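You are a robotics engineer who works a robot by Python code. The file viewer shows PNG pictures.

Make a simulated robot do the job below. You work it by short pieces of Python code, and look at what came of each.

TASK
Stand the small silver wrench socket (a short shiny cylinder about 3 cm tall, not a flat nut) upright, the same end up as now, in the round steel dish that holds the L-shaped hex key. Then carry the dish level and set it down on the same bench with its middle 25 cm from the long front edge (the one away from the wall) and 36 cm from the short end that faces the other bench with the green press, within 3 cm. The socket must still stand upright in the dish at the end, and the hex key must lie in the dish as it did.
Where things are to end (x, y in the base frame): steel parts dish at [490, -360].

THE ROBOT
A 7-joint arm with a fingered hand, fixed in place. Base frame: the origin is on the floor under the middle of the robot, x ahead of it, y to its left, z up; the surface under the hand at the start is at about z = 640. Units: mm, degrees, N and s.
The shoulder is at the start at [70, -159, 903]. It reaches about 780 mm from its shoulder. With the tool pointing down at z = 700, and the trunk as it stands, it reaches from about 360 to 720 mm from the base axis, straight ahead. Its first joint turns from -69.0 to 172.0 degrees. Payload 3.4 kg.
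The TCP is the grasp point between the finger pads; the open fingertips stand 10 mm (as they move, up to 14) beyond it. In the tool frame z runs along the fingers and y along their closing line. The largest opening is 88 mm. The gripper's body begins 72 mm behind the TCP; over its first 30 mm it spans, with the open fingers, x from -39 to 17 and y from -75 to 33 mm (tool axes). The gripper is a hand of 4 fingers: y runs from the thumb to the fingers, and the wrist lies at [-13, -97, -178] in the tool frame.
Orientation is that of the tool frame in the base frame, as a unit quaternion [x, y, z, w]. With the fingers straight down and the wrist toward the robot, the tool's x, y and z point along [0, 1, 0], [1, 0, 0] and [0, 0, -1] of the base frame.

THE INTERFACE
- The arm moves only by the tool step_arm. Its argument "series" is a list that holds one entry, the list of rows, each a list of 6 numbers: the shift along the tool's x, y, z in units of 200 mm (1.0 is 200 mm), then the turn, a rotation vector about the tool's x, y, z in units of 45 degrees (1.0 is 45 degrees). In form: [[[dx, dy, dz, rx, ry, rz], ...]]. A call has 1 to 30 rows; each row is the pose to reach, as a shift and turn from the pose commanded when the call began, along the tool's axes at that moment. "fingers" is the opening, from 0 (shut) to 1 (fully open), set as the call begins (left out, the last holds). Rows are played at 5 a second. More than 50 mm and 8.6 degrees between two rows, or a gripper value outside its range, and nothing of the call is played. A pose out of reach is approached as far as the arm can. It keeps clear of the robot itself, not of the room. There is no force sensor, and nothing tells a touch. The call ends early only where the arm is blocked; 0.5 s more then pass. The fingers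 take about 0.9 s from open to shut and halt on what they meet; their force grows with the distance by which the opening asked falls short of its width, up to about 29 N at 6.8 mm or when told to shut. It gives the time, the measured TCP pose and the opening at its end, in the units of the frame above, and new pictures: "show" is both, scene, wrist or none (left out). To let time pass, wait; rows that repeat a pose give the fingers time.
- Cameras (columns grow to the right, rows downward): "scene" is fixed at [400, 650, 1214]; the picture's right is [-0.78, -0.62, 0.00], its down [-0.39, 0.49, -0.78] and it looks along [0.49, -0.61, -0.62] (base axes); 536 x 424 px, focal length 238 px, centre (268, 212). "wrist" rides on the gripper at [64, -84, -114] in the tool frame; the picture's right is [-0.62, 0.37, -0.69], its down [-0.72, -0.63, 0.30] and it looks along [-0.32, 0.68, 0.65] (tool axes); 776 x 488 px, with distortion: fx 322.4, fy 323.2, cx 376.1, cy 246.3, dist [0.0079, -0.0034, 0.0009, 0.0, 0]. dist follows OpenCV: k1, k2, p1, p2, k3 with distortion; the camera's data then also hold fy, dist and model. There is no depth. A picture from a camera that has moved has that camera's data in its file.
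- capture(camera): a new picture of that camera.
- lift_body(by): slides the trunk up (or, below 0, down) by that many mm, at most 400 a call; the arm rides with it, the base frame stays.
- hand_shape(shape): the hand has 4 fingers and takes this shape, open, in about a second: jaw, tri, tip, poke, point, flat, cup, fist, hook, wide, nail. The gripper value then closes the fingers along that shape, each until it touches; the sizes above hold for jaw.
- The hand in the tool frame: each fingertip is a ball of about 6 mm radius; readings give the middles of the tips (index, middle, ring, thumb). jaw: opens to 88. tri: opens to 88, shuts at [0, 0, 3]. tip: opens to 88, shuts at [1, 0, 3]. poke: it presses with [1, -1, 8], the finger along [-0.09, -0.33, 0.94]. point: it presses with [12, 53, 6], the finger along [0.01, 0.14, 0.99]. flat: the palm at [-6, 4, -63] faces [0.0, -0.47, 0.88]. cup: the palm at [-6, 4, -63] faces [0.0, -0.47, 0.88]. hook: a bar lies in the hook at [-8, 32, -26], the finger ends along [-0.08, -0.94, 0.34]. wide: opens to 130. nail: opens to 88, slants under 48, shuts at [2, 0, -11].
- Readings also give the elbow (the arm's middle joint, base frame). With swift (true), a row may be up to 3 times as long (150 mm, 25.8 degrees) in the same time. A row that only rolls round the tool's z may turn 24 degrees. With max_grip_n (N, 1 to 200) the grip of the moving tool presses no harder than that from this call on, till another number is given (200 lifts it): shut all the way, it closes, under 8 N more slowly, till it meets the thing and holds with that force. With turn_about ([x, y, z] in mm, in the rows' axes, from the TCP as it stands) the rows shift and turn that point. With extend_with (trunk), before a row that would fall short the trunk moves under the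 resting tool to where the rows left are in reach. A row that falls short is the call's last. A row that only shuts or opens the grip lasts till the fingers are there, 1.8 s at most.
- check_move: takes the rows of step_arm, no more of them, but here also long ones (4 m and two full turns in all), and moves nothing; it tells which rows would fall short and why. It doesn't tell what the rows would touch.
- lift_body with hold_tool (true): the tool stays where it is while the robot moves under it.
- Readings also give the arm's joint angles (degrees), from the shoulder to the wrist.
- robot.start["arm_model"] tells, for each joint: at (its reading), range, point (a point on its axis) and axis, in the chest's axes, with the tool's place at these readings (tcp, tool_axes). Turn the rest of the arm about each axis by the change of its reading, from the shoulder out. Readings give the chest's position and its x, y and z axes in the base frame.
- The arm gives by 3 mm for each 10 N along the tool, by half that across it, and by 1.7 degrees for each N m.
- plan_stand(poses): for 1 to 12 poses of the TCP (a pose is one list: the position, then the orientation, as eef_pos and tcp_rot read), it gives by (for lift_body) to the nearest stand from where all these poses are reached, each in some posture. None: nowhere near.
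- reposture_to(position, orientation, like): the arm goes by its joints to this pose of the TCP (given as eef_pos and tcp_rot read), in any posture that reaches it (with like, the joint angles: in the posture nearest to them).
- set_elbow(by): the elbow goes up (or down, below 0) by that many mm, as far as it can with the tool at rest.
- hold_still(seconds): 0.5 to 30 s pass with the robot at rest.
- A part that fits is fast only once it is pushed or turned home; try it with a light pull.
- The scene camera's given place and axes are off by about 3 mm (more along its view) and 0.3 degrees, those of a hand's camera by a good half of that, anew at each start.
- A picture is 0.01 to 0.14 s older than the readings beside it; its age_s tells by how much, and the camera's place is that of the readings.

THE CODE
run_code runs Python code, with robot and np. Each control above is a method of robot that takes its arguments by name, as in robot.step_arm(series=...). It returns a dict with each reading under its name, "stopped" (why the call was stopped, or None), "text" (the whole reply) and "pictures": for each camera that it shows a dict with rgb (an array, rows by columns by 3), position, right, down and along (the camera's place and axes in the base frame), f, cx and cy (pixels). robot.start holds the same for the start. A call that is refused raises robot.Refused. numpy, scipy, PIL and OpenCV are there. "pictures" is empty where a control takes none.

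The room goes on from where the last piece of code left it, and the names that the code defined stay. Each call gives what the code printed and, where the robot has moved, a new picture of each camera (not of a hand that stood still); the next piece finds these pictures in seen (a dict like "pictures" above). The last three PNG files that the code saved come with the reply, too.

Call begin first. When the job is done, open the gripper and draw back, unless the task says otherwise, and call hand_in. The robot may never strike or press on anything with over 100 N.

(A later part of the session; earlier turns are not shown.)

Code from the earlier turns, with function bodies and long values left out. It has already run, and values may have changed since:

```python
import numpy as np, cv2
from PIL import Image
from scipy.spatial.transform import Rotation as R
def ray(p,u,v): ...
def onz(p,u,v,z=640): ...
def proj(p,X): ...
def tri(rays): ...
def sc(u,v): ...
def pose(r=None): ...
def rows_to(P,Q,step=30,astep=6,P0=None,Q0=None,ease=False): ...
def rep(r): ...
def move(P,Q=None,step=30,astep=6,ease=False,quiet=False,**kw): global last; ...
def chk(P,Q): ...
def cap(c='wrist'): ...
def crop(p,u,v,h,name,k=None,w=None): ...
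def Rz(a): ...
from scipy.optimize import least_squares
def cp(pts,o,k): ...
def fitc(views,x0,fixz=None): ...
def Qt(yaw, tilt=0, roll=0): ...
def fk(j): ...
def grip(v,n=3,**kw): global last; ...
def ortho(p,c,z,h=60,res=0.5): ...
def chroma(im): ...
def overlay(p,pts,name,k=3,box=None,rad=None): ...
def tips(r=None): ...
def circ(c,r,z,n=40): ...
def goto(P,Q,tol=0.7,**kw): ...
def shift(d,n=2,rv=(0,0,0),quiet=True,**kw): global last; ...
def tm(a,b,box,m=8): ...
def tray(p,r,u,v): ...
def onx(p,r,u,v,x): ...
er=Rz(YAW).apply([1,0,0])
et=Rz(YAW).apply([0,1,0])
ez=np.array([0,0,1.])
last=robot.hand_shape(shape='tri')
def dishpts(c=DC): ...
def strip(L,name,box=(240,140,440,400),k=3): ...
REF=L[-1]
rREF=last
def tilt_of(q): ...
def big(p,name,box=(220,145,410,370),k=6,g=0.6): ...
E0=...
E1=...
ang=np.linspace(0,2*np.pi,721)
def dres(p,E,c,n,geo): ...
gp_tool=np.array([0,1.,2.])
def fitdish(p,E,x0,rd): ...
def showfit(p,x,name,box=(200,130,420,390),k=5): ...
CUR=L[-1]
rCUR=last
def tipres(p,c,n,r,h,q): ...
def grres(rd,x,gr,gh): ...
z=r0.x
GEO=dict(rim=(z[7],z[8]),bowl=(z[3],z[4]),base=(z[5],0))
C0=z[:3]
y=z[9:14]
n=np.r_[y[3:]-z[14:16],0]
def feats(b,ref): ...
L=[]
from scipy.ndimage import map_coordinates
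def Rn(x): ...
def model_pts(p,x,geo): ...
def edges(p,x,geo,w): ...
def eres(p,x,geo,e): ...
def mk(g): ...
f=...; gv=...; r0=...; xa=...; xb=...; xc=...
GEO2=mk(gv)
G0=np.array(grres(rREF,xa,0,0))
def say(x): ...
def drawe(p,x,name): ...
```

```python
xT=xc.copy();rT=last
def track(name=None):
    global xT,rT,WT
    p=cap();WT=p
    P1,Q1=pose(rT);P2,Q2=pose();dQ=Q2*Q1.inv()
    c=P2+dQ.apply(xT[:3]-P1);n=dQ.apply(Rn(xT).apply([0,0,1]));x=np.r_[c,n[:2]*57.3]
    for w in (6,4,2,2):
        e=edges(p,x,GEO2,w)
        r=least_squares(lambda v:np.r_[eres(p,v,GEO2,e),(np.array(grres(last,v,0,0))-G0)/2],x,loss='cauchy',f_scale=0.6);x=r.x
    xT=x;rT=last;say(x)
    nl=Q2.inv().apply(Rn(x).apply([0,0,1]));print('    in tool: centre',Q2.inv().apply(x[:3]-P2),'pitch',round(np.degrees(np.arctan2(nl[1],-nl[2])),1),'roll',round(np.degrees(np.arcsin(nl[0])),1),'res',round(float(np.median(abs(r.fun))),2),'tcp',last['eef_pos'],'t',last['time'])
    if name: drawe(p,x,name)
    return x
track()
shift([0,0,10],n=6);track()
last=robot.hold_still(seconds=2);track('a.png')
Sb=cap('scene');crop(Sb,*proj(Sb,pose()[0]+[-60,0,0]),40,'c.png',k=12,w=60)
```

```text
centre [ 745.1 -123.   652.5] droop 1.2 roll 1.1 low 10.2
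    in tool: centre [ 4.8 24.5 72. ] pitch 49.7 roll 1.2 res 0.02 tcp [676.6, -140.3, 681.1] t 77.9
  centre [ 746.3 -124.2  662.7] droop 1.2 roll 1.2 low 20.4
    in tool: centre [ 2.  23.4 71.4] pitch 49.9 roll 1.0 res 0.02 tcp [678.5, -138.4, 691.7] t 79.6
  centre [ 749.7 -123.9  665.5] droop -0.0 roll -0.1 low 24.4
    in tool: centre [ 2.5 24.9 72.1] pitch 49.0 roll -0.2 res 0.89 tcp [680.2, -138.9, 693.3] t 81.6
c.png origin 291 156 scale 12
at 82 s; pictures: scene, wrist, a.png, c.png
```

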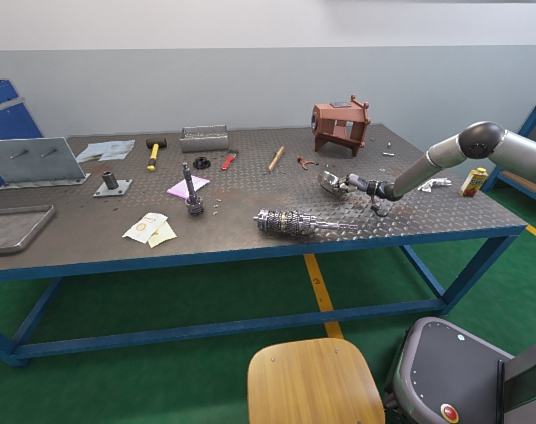

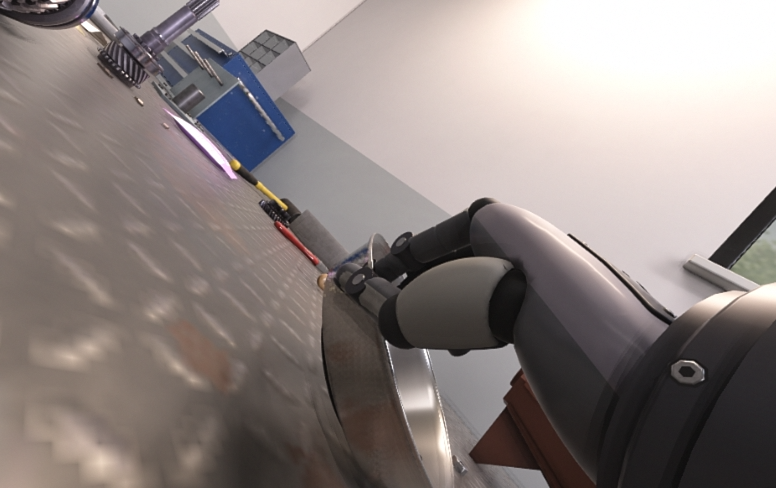

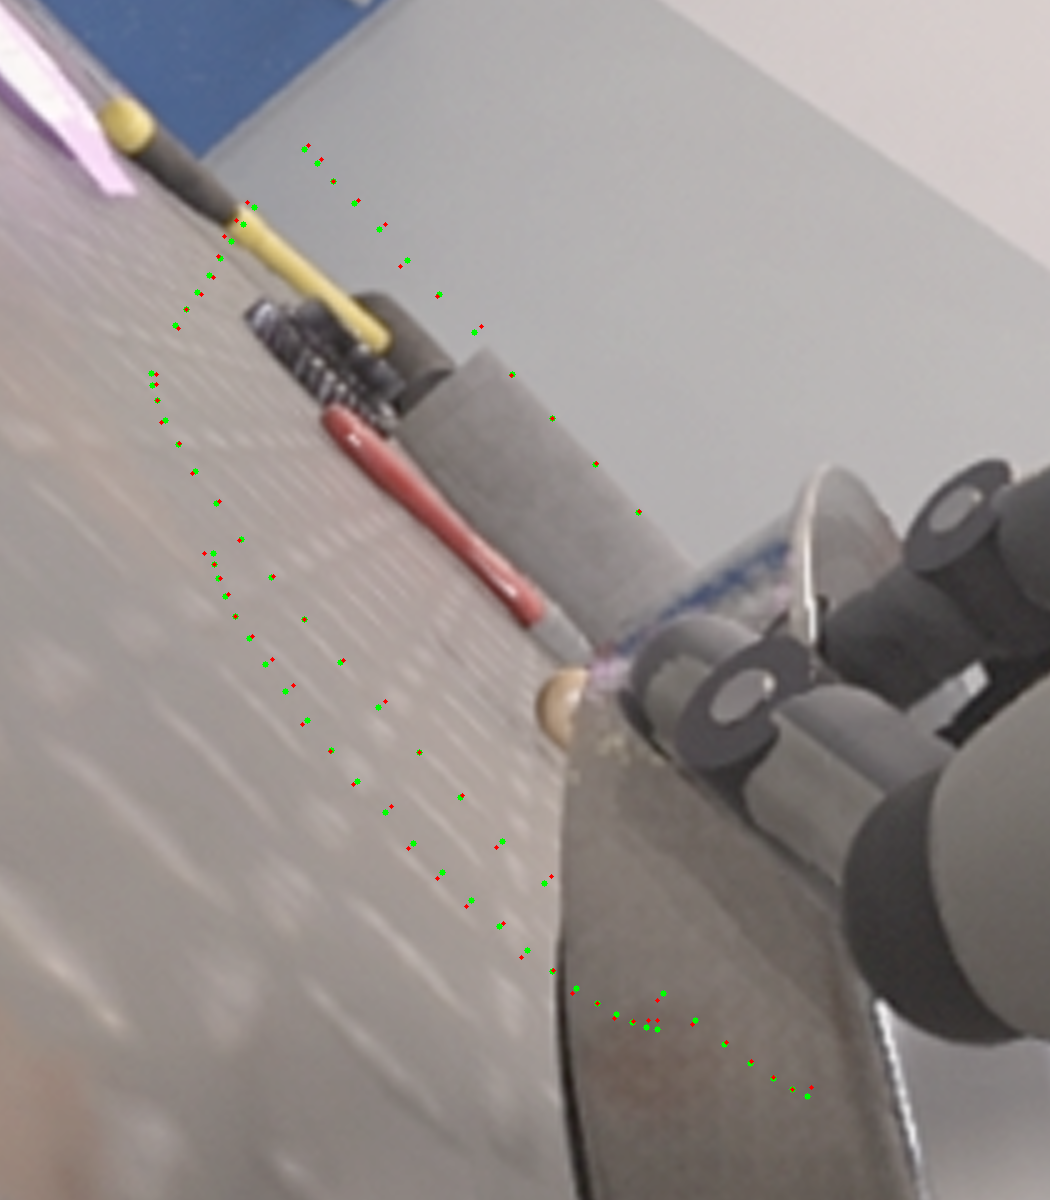

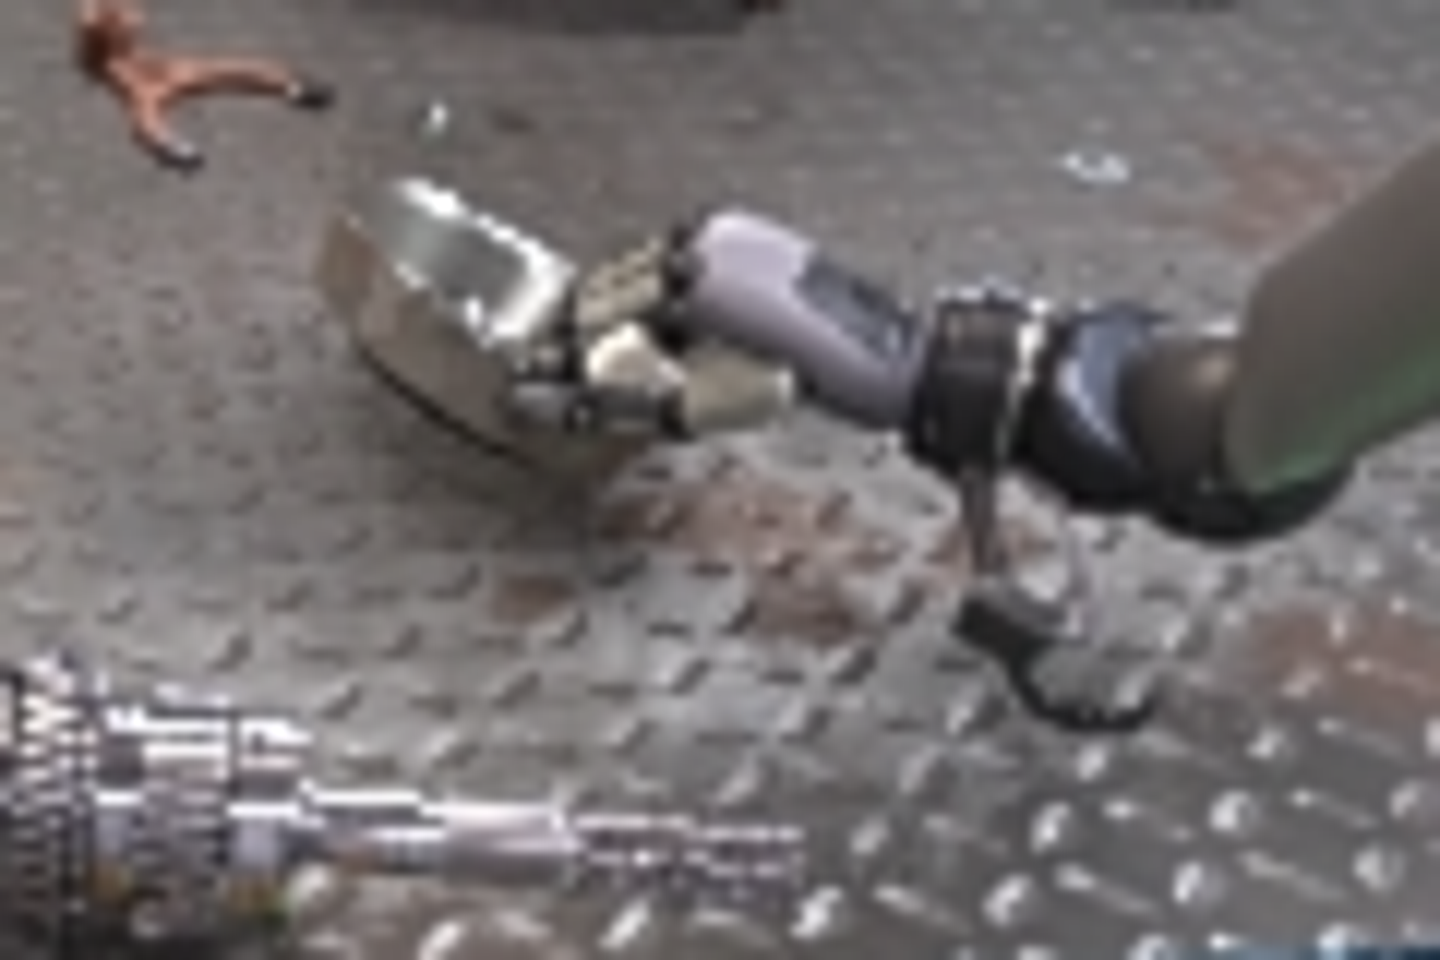

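```python
print(last['text'])
WX=seen['wrist'];SX=seen['scene'];rX=last
big(WX,'a.png',box=(290,215,500,488),k=5,g=0.7)
crop(SX,338,184,22,'b.png',k=24,w=28)
```

```text
time: 81.6
eef_pos: [680.2, -138.9, 693.3]
tcp_rot: [0.582, 0.697, 0.321, 0.27]
gripper_width: 0.0
shape: tri
fingertips: [[6.1, 3.5, 2.1], [-9.0, -10.5, -4.7], [-20.6, -3.9, -55.5], [16.1, 5.8, -3.0]]
joint angles: [112.1, -8.6, -13.6, 88.8, -9.0, 65.1, 19.1]
elbow: [336.6, -122.6, 980.3]
trunk travel left (down, up): [-525.0, 315.0]
chest position: [2.0, -1.3, 902.3]
chest axes: [[1.0, 0.0, -0.0014], [0.0, 1.0, 0.0009], [0.0014, -0.0009, 1.0]]
b.png origin 310 162 scale 24
at 82 s; pictures: a.png, b.png
```

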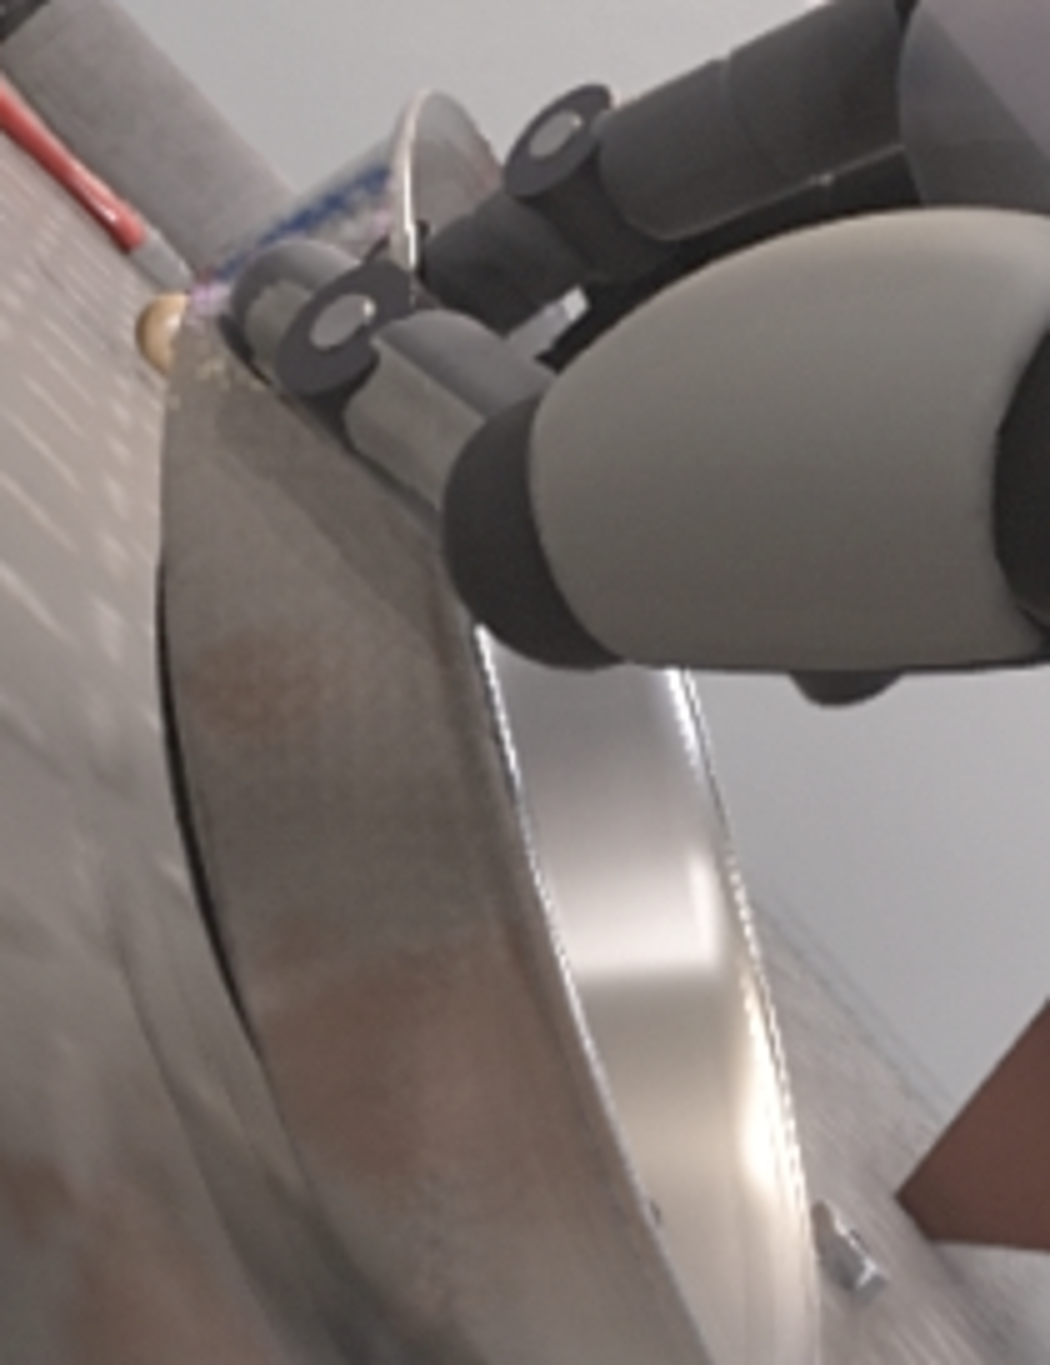

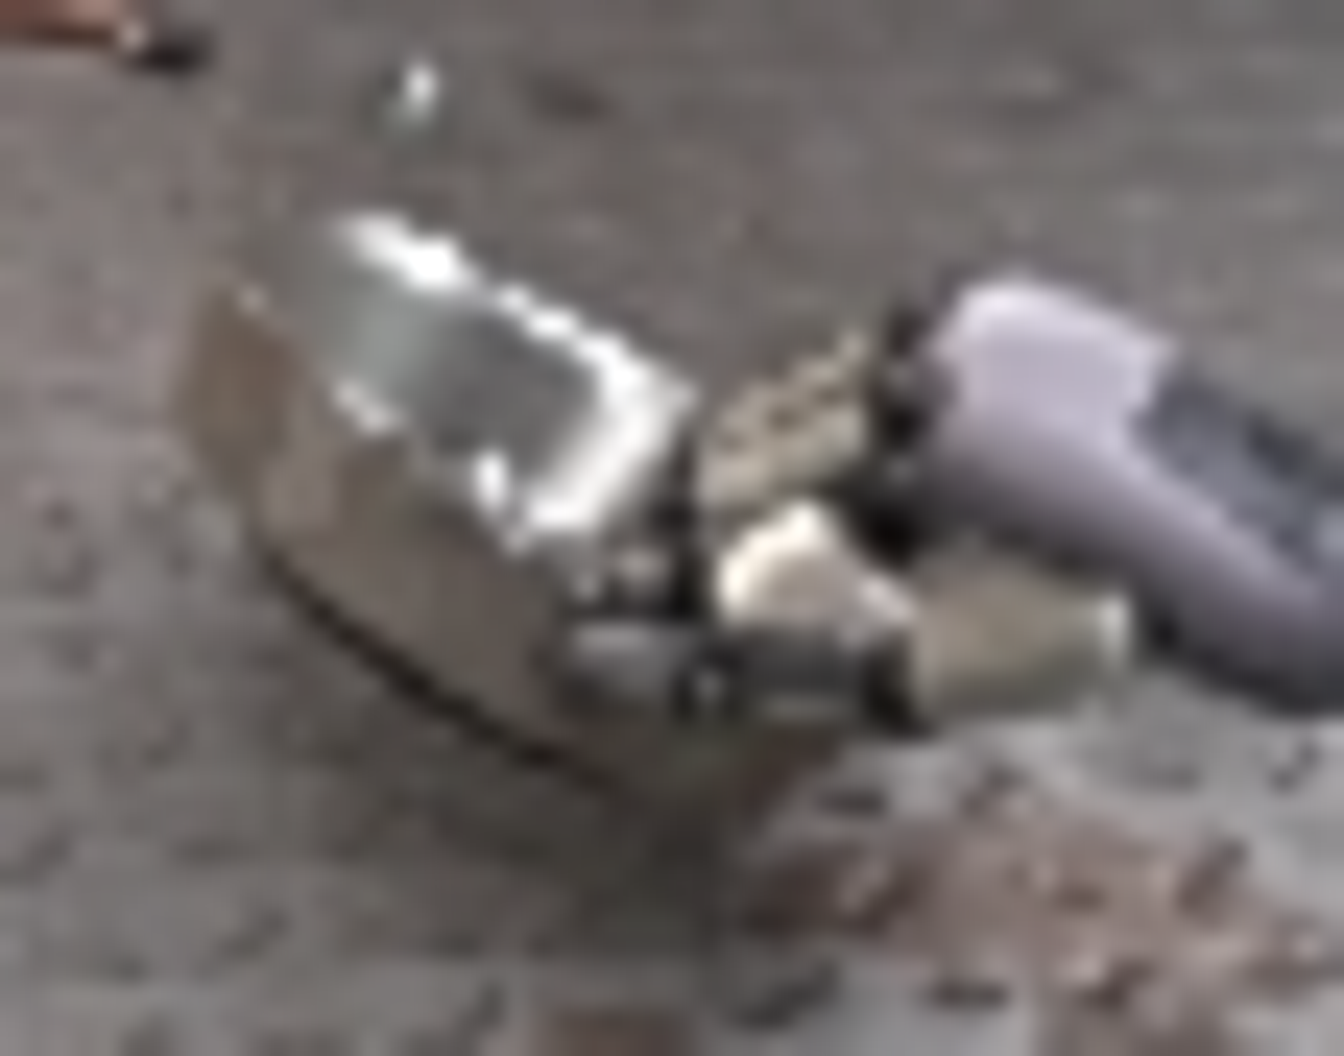

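```python
oX=(290,215)
EX=dict(rim=cp([(430,90),(403,150),(408,240),(480,635),(515,780),(560,960),(620,1140),(715,1360),(485,140),(688,680),(735,880),(785,1080),(820,1300)],oX,5),
 bowl=cp([(183,320),(165,450),(165,580),(180,740),(215,900),(262,1070),(320,1240)],oX,5),
 base=cp([(156,620),(172,790),(205,930),(245,1035)],oX,5))
GEO=dict(rim=(74.5,41.4),bowl=(64.1,10.8),base=(43.4,0))
best=None
for x0 in ([700,-190,660,-15,-20],[700,-190,660,0,-30],[710,-170,660,-25,-10]):
    r=least_squares(lambda x:dres(WX,EX,x[:3],x[3:]/57.3,GEO),x0,loss='soft_l1')
    print(r.x,r.cost)
    if best is None or r.cost<best.cost: best=r
xX=best.x;Rm=Rn(xX)
for k,(r_,h) in GEO.items():
    pts=xX[:3]+Rm.apply(np.array(circ((0,0),r_,h,180)));print(k,'lowest',pts[pts[:,2].argmin()])
print('normal',np.round(Rm.apply([0,0,1]),3).tolist(),'tilt',np.linalg.norm(xX[3:]))
for t in tips():
    l=Rm.inv().apply(t-xX[:3]);print(t,'R',np.hypot(*l[:2]).round(1),'az',np.degrees(np.arctan2(l[1],l[0])).round(),'h',l[2].round(1))
showfit(WX,xX,'a.png',box=(290,215,500,488))
showfit(SX,xX,'b.png',box=(310,162,366,206),k=20)
```

```text
[ 729.  -176.7  660.7  -18.3  -22.2] 4.780181003234108
[ 715.2 -161.8  652.7    2.1  -30. ] 120.93355838943653
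[ 729.  -176.7  660.7  -18.3  -22.2] 4.78018100323424
rim lowest [ 674.3 -242.1  661.2]
bowl lowest [ 689.5 -223.7  639.4]
base lowest [ 704.5 -205.8  639.8]
normal [-0.305, -0.372, 0.877] tilt 28.757075271924705
[ 682.9 -132.2  694.6] R 67.1 az 123.0 h 27.2
[ 671.6 -149.6  688.4] R 61.6 az 141.0 h 31.7
[ 639.8 -167.   726.4] R 76.0 az 149.0 h 81.2
[ 678.8 -122.8  699.6] R 78.0 az 120.0 h 29.4
at 82 s; pictures: a.png, b.png
```

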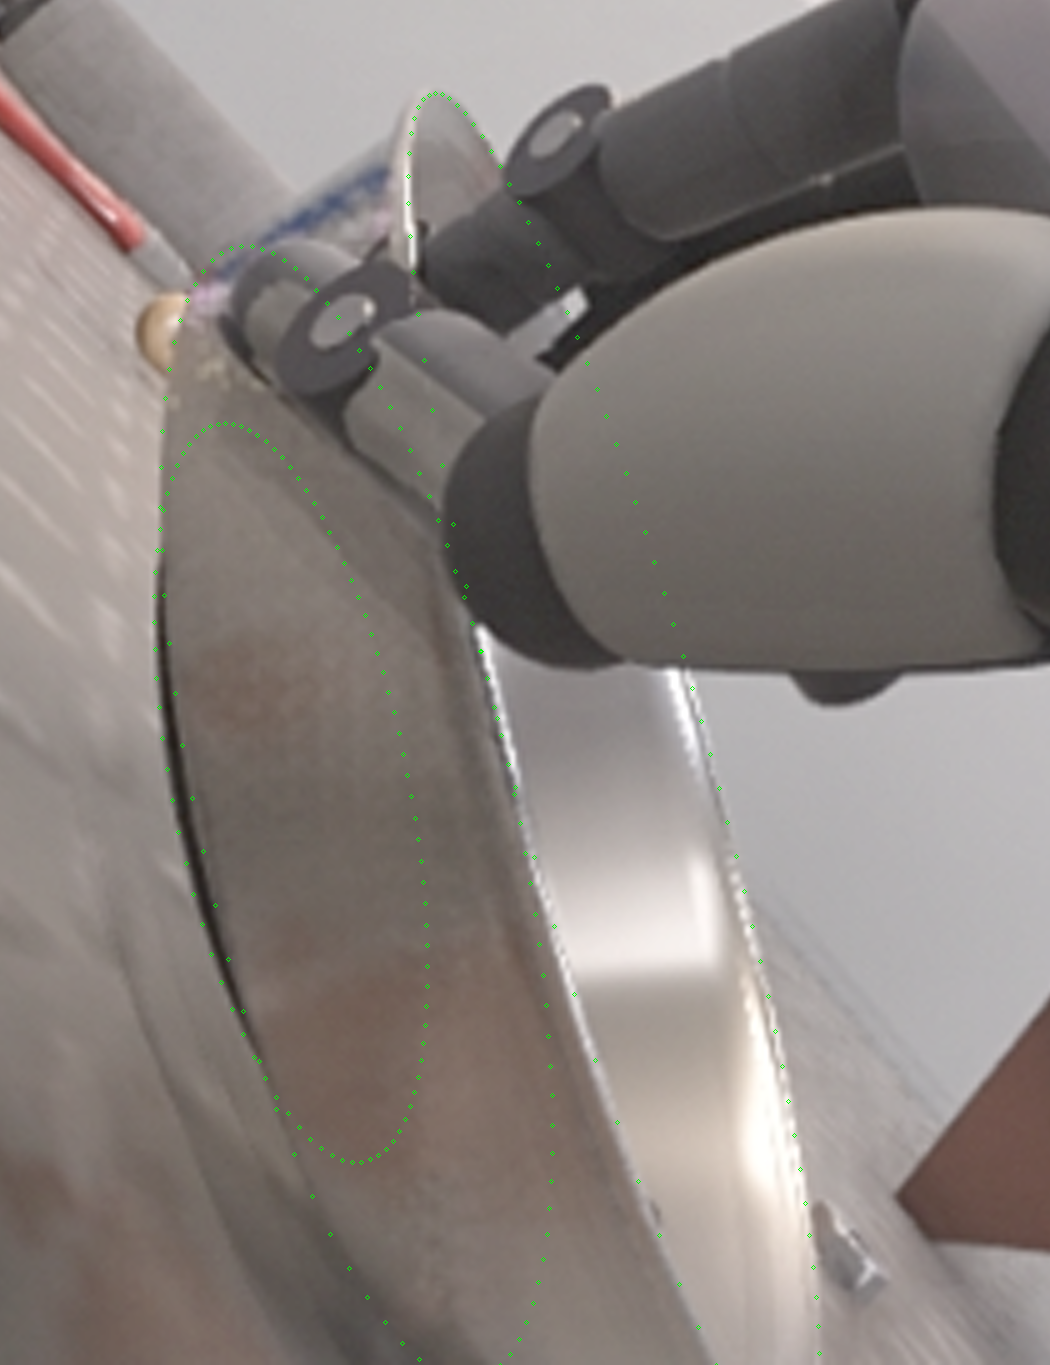

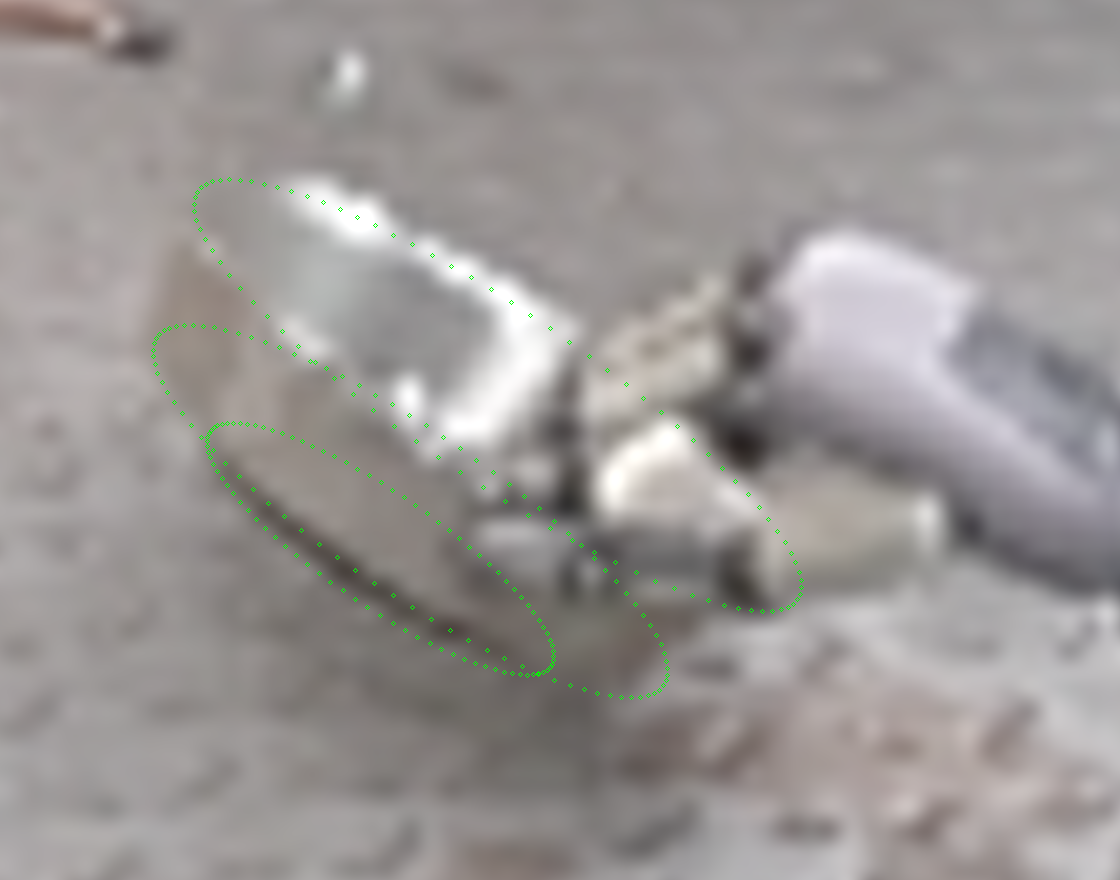

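```python
def rows_about(piv,rv,n,dz=0,d=(0,0,0),ease=True):
    p0,q0=pose();rows=[]
    ts=np.arange(1,n+1)/n
    if ease: ts=(1-np.cos(np.pi*ts))/2
    for t in ts:
        Rr=R.from_rotvec(np.radians(np.array(rv,float))*t);P=piv+Rr.apply(p0-piv)+np.array([0,0,dz*t])+np.array(d)*t
        rows.append([float(x) for x in list(q0.inv().apply(P-p0)/200)+list(q0.inv().apply(np.array(rv,float)*t)/45)])
    return rows
def play(rows,**kw):
    global last
    last=robot.step_arm(series=[rows],**kw);rep(last);print('  tips',last['fingertips'])
    if last['stopped']: print(last['text'])
nX=Rm.apply([0,0,1]);axX=np.cross(nX,ez);axX/=np.linalg.norm(axX);piv=np.array([704.5,-205.8,640.])
print(robot.check_move(series=[rows_about(piv,axX*28.7,12)])['text'])
play(rows_about(piv,axX*19,14))
WY=cap()
Rr=R.from_rotvec(np.radians(axX*19));xY=np.r_[piv+Rr.apply(xX[:3]-piv),Rr.apply(nX)[:2]*57.3]
showfit(WY,xY,'a.png',box=(290,215,500,488),k=4)
Sb=cap('scene');crop(Sb,338,184,22,'b.png',k=20,w=36)
```

```text
every row is in reach
fingertips at the last pose, as now bent (base frame): [[694.0, -117.0, 666.0], [682.0, -134.0, 671.0], [665.0, -135.0, 719.0], [691.0, -106.0, 668.0]]
t 84.9 pos [686.0, -128.0, 677.6] rot [0.572, 0.757, 0.167, 0.268] w 0.0 stopped None 
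  j [116.2, -11.0, -11.4, 86.1, -10.8, 43.6, 8.3] elbow [328.0, -111.6, 998.5] chest 902.7
  tips [[6.0, 4.0, 3.0], [-8.9, -10.6, -5.6], [-20.6, -3.9, -55.5], [16.2, 7.8, -4.1]]
b.png origin 302 162 scale 20
at 85 s; pictures: scene, wrist, a.png, b.png
```

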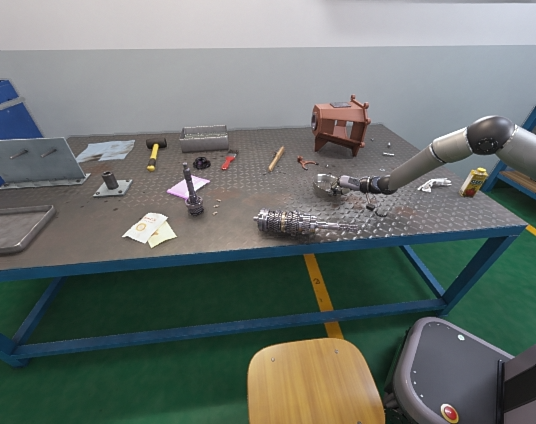

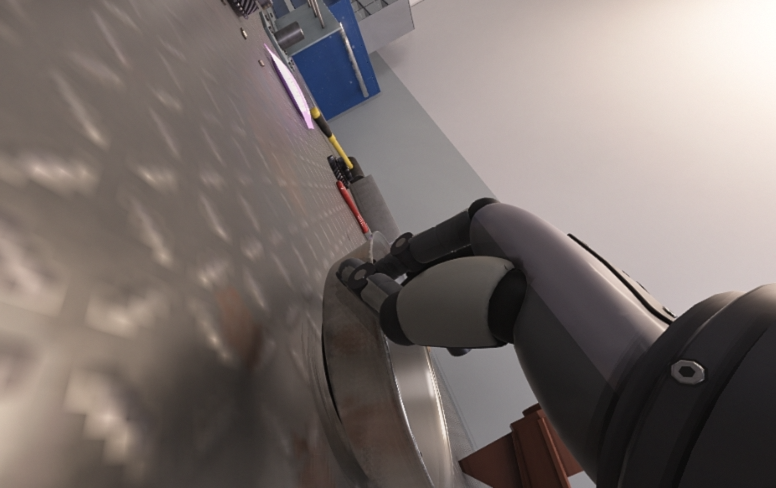

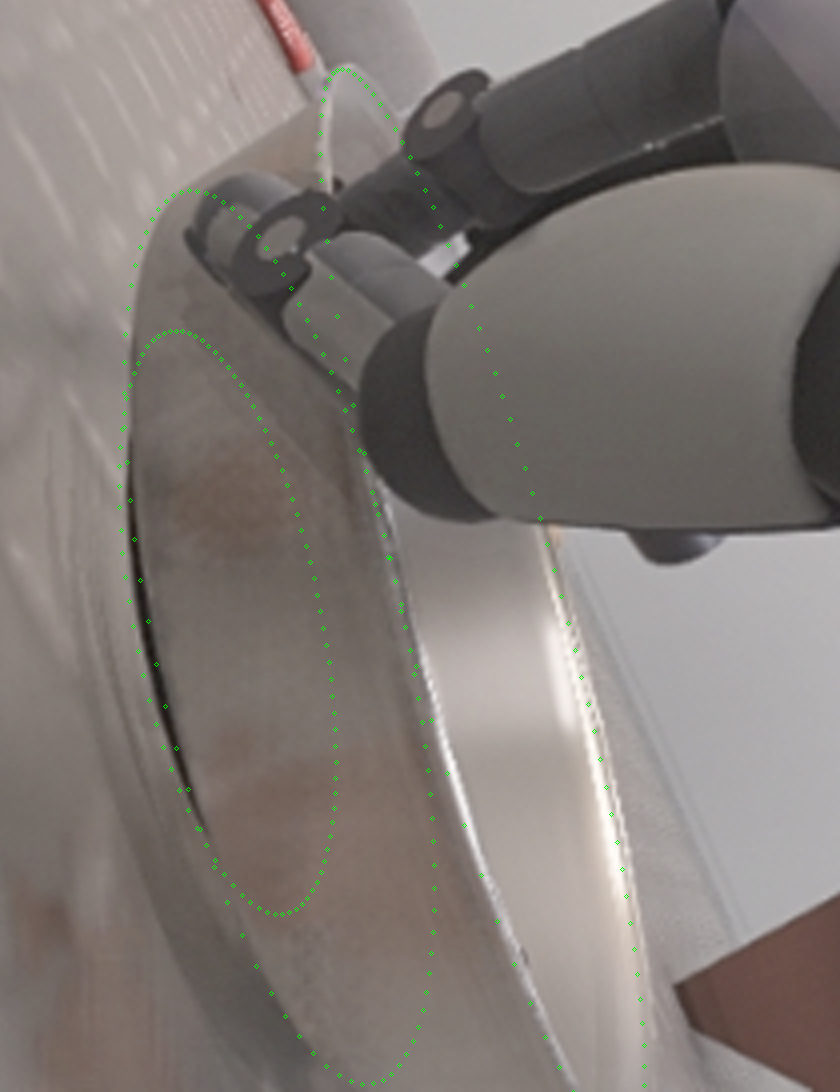

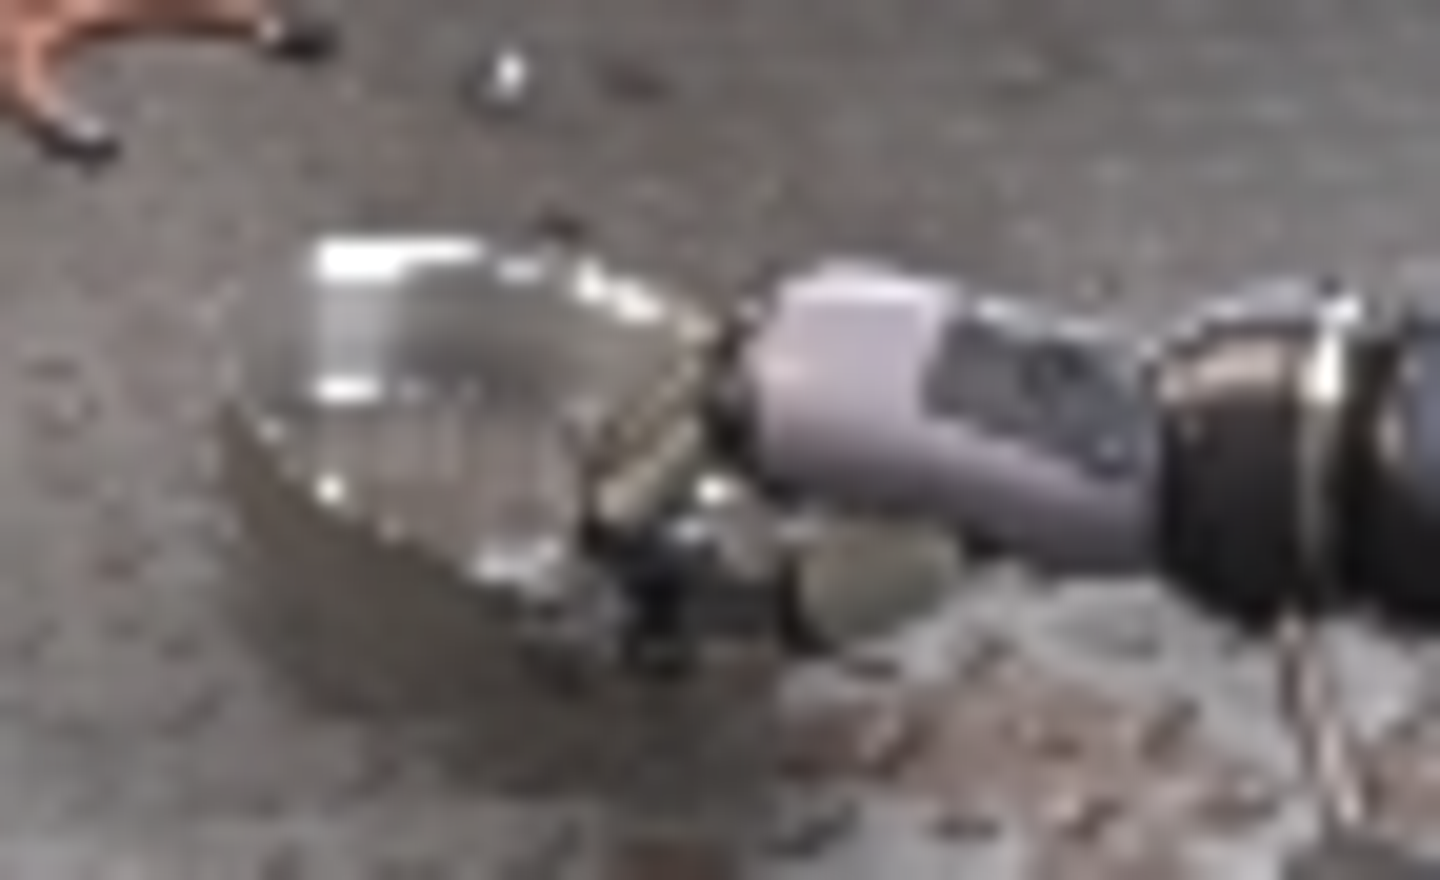

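```python
play(rows_about(piv,axX*9.5,10,dz=0.5))
grip(0.0,n=3,max_grip_n=8)
WZ=cap()
Rr=R.from_rotvec(np.radians(axX*28.5));xZ=np.r_[piv+Rr.apply(xX[:3]-piv),Rr.apply(nX)[:2]*57.3];print(xZ)
showfit(WZ,xZ,'a.png',box=(290,215,500,488),k=4)
P,Q=pose();print('dish centre in tool',Q.inv().apply(xZ[:3]+[0,0,27]-P),'axes',Q.as_matrix().T.round(2).tolist());print(tips())
Sb=cap('scene');crop(Sb,338,184,22,'b.png',k=20,w=36)
```

```text
t 87.2 pos [691.1, -123.8, 669.8] rot [0.56, 0.78, 0.088, 0.265] w 0.0 stopped None 
  j [116.7, -12.1, -10.2, 82.5, -9.8, 32.2, 1.6] elbow [329.2, -106.1, 1000.4] chest 902.0
  tips [[6.0, 4.0, 3.0], [-8.9, -10.6, -5.6], [-20.6, -3.9, -55.5], [16.2, 7.8, -4.1]]
grip 0.0 w 0.0 [[6.0, 4.0, 3.0], [-8.7, -3.1, -1.0], [-20.0, -3.9, -56.9], [16.4, 5.6, -1.8]] [690.8, -122.0, 671.2] None
[ 732.4 -172.6  640.1   -0.2   -0.2]
dish centre in tool [-54.9  14.5  32.9] axes [[-0.23, 0.92, -0.32], [0.83, 0.36, 0.44], [0.51, -0.16, -0.84]]
[[ 694.3 -115.5  668.5]
 [ 689.7 -131.   673.4]
 [ 662.9 -132.7  723.7]
 [ 690.7 -104.6  670. ]]
b.png origin 302 162 scale 20
at 88 s; pictures: scene, wrist, a.png, b.png
```

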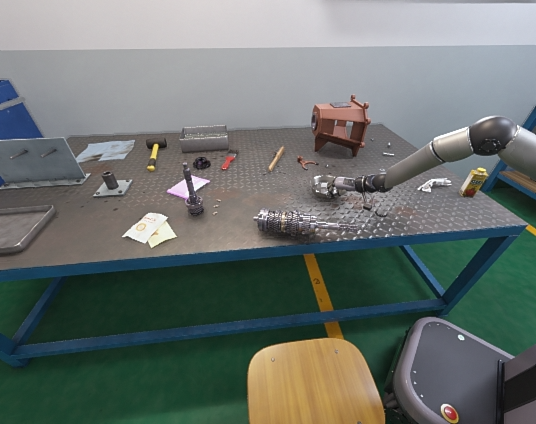

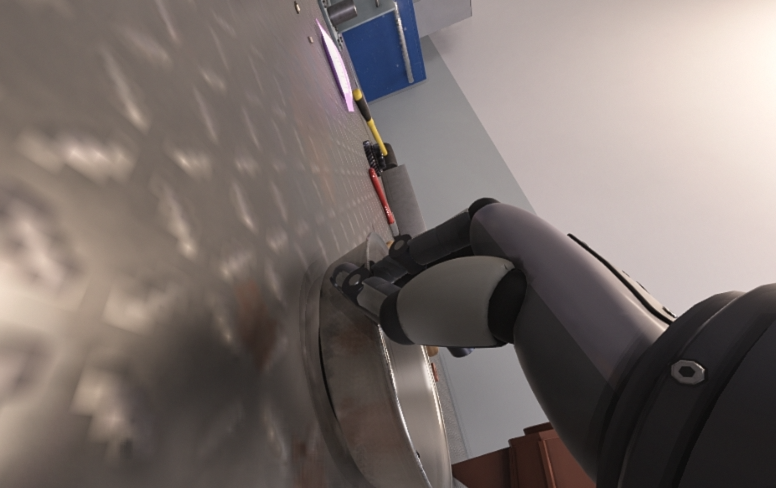

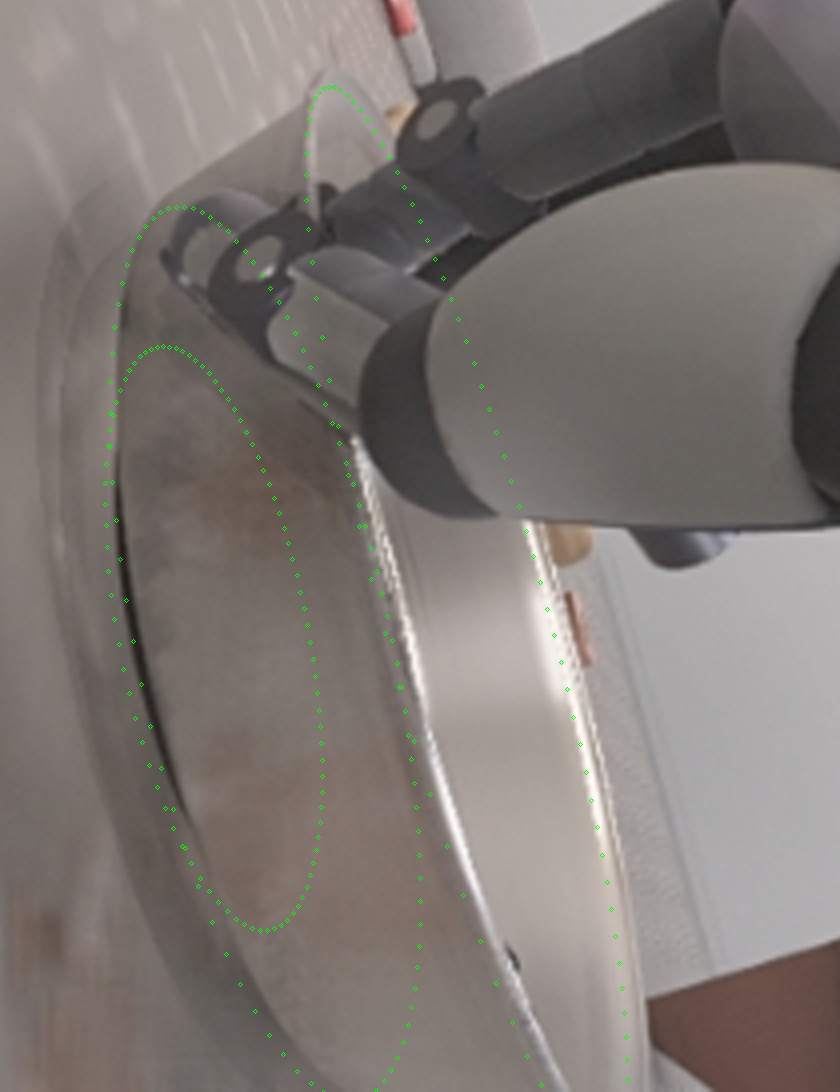

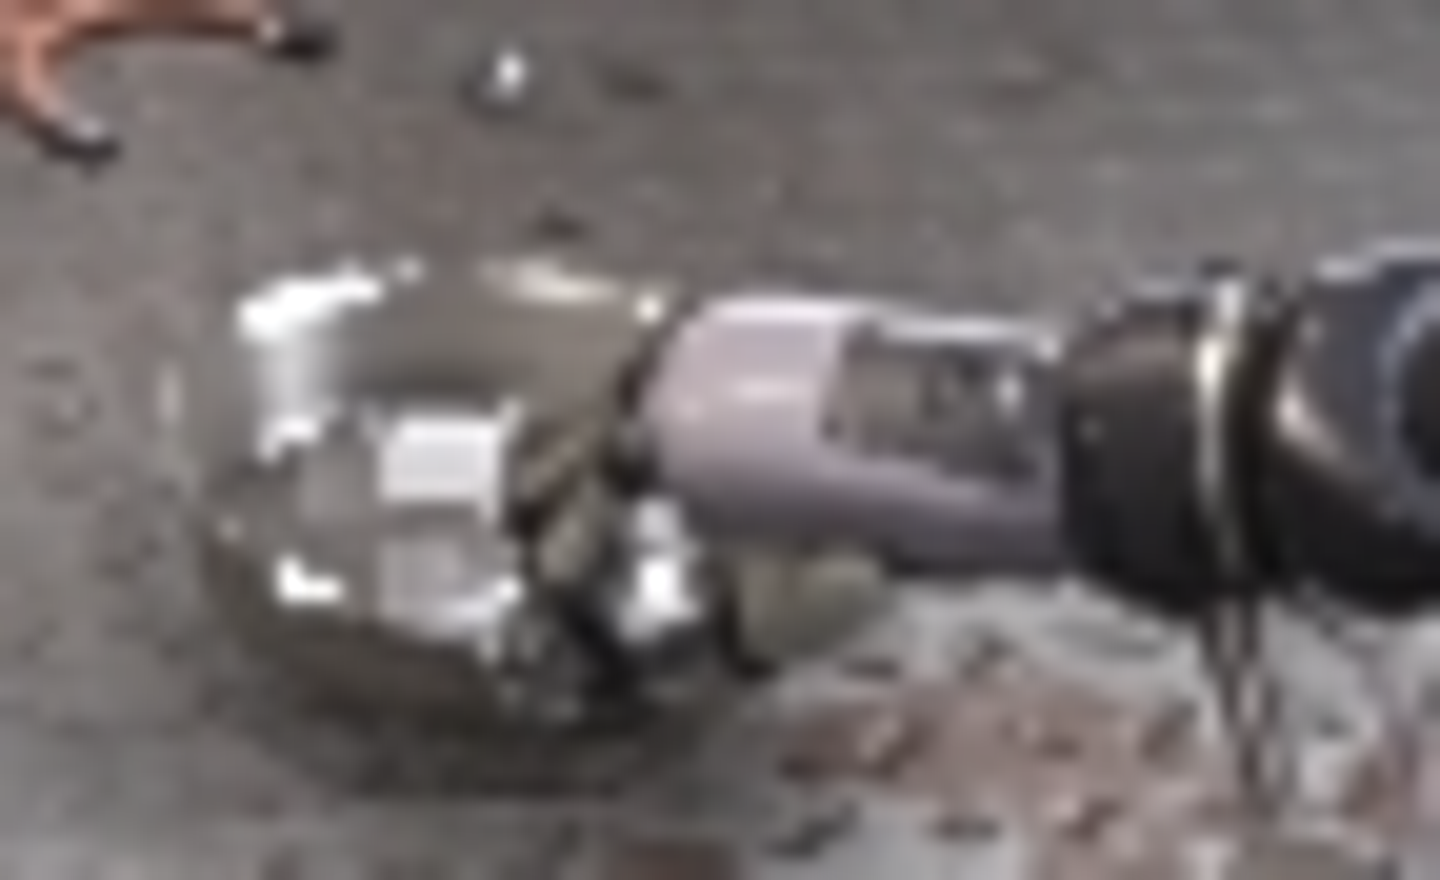

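```python
L=[]
grip(0.0,n=3,max_grip_n=3)
for v in (0.04,0.08,0.12,0.16):
    grip(v,n=3)
    L.append(cap())
strip(L,'a.png',box=(280,200,500,488),k=2)
```

```text
grip 0.0 w 0.0 [[6.3, 4.8, 2.8], [-8.3, 1.4, 1.8], [-20.7, -4.1, -51.9], [15.9, 1.4, 0.3]] [690.6, -122.1, 671.2] None
grip 0.04 w 6.1 [[7.0, 8.7, 3.4], [-6.9, 5.6, 2.2], [-20.5, -6.2, -49.2], [3.9, -12.3, 3.3]] [692.2, -123.8, 669.4] None
grip 0.08 w 7.9 [[6.3, 9.8, 3.6], [-6.9, 5.6, 2.2], [-21.2, -6.1, -49.9], [5.3, -14.2, 3.4]] [692.3, -123.6, 669.8] None
grip 0.12 w 11.9 [[7.0, 11.6, 3.2], [-6.9, 8.5, 2.2], [-21.2, -6.1, -49.9], [3.7, -14.9, 3.0]] [692.1, -123.5, 669.2] None
grip 0.16 w 14.2 [[5.6, 13.0, 3.8], [-6.6, 9.5, 1.7], [-21.2, -6.1, -49.9], [3.6, -15.2, 2.3]] [691.0, -124.6, 669.2] None
at 95 s; pictures: scene, wrist, a.png
```

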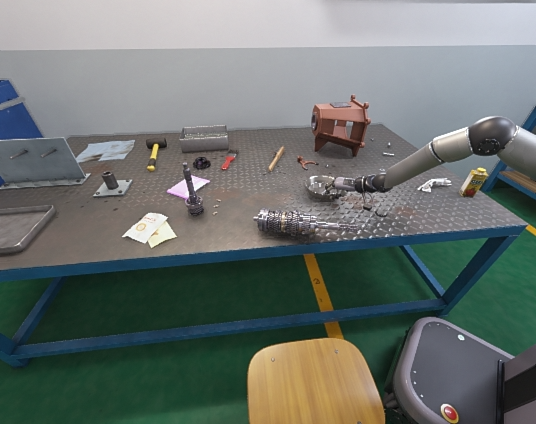

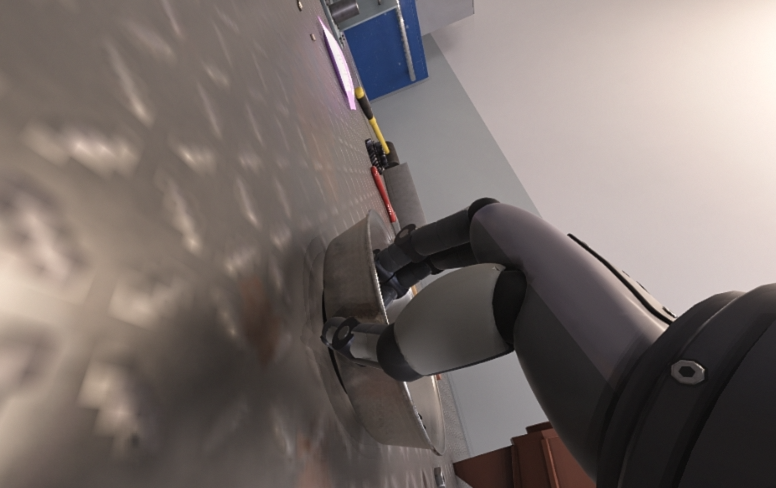

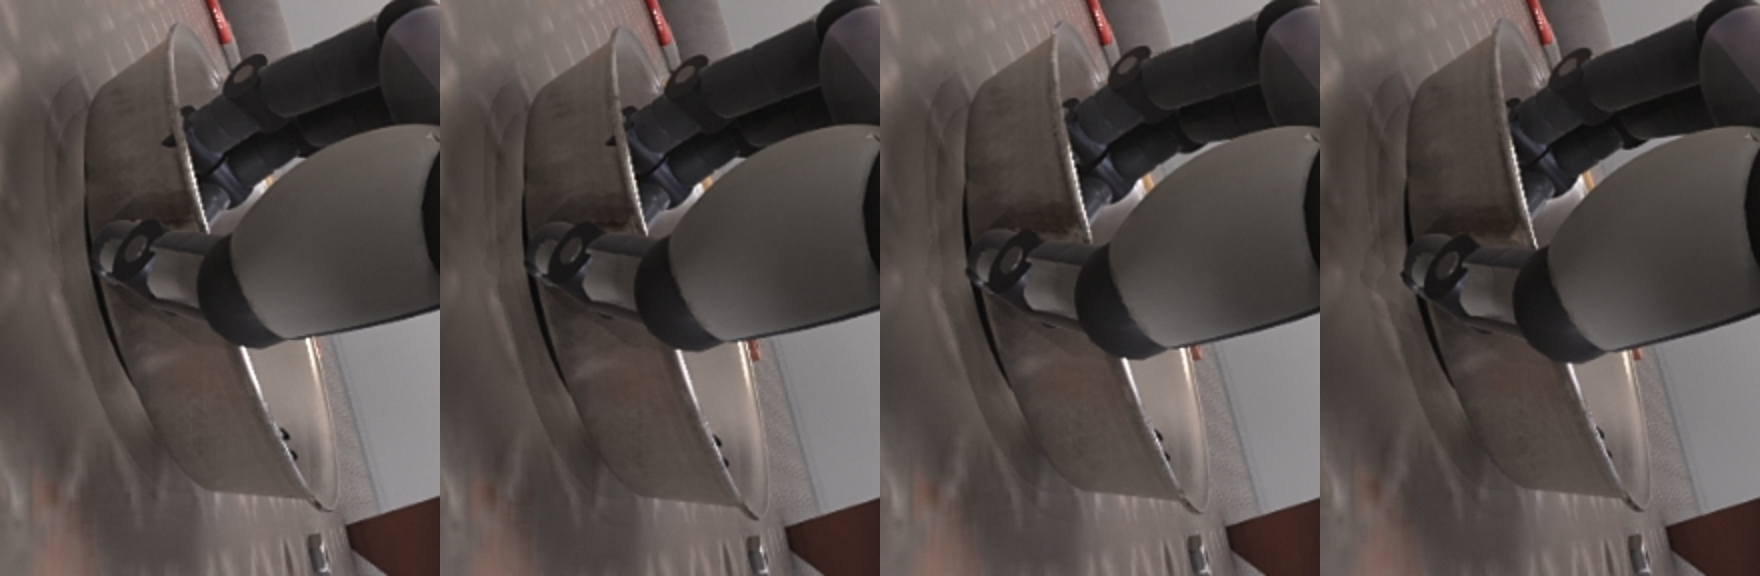

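```python
for v in (0.2,0.25,0.3):
    grip(v,n=2)
WZ=cap();big(WZ,'a.png',box=(290,190,500,488),k=4,g=0.7);print(tips())
```

```text
grip 0.2 w 15.9 [[7.3, 15.3, 4.2], [-7.4, 13.7, 2.9], [-20.4, -6.3, -48.1], [1.9, -16.5, 3.3]] [691.3, -122.8, 668.9] None
grip 0.25 w 23.5 [[6.9, 18.2, 3.0], [-6.6, 13.8, 1.8], [-21.6, -5.8, -49.8], [1.1, -16.3, 2.4]] [691.1, -122.9, 668.7] None
grip 0.3 w 24.0 [[7.3, 18.5, 3.2], [-7.0, 18.9, 3.7], [-20.8, -6.1, -46.3], [-0.1, -20.0, 2.8]] [691.6, -122.9, 669.2] None
[[ 706.9 -110.1  672.2]
 [ 710.8 -123.2  676.4]
 [ 667.8 -136.8  712.2]
 [ 676.5 -130.6  658.2]]
at 98 s; pictures: scene, wrist, a.png
```

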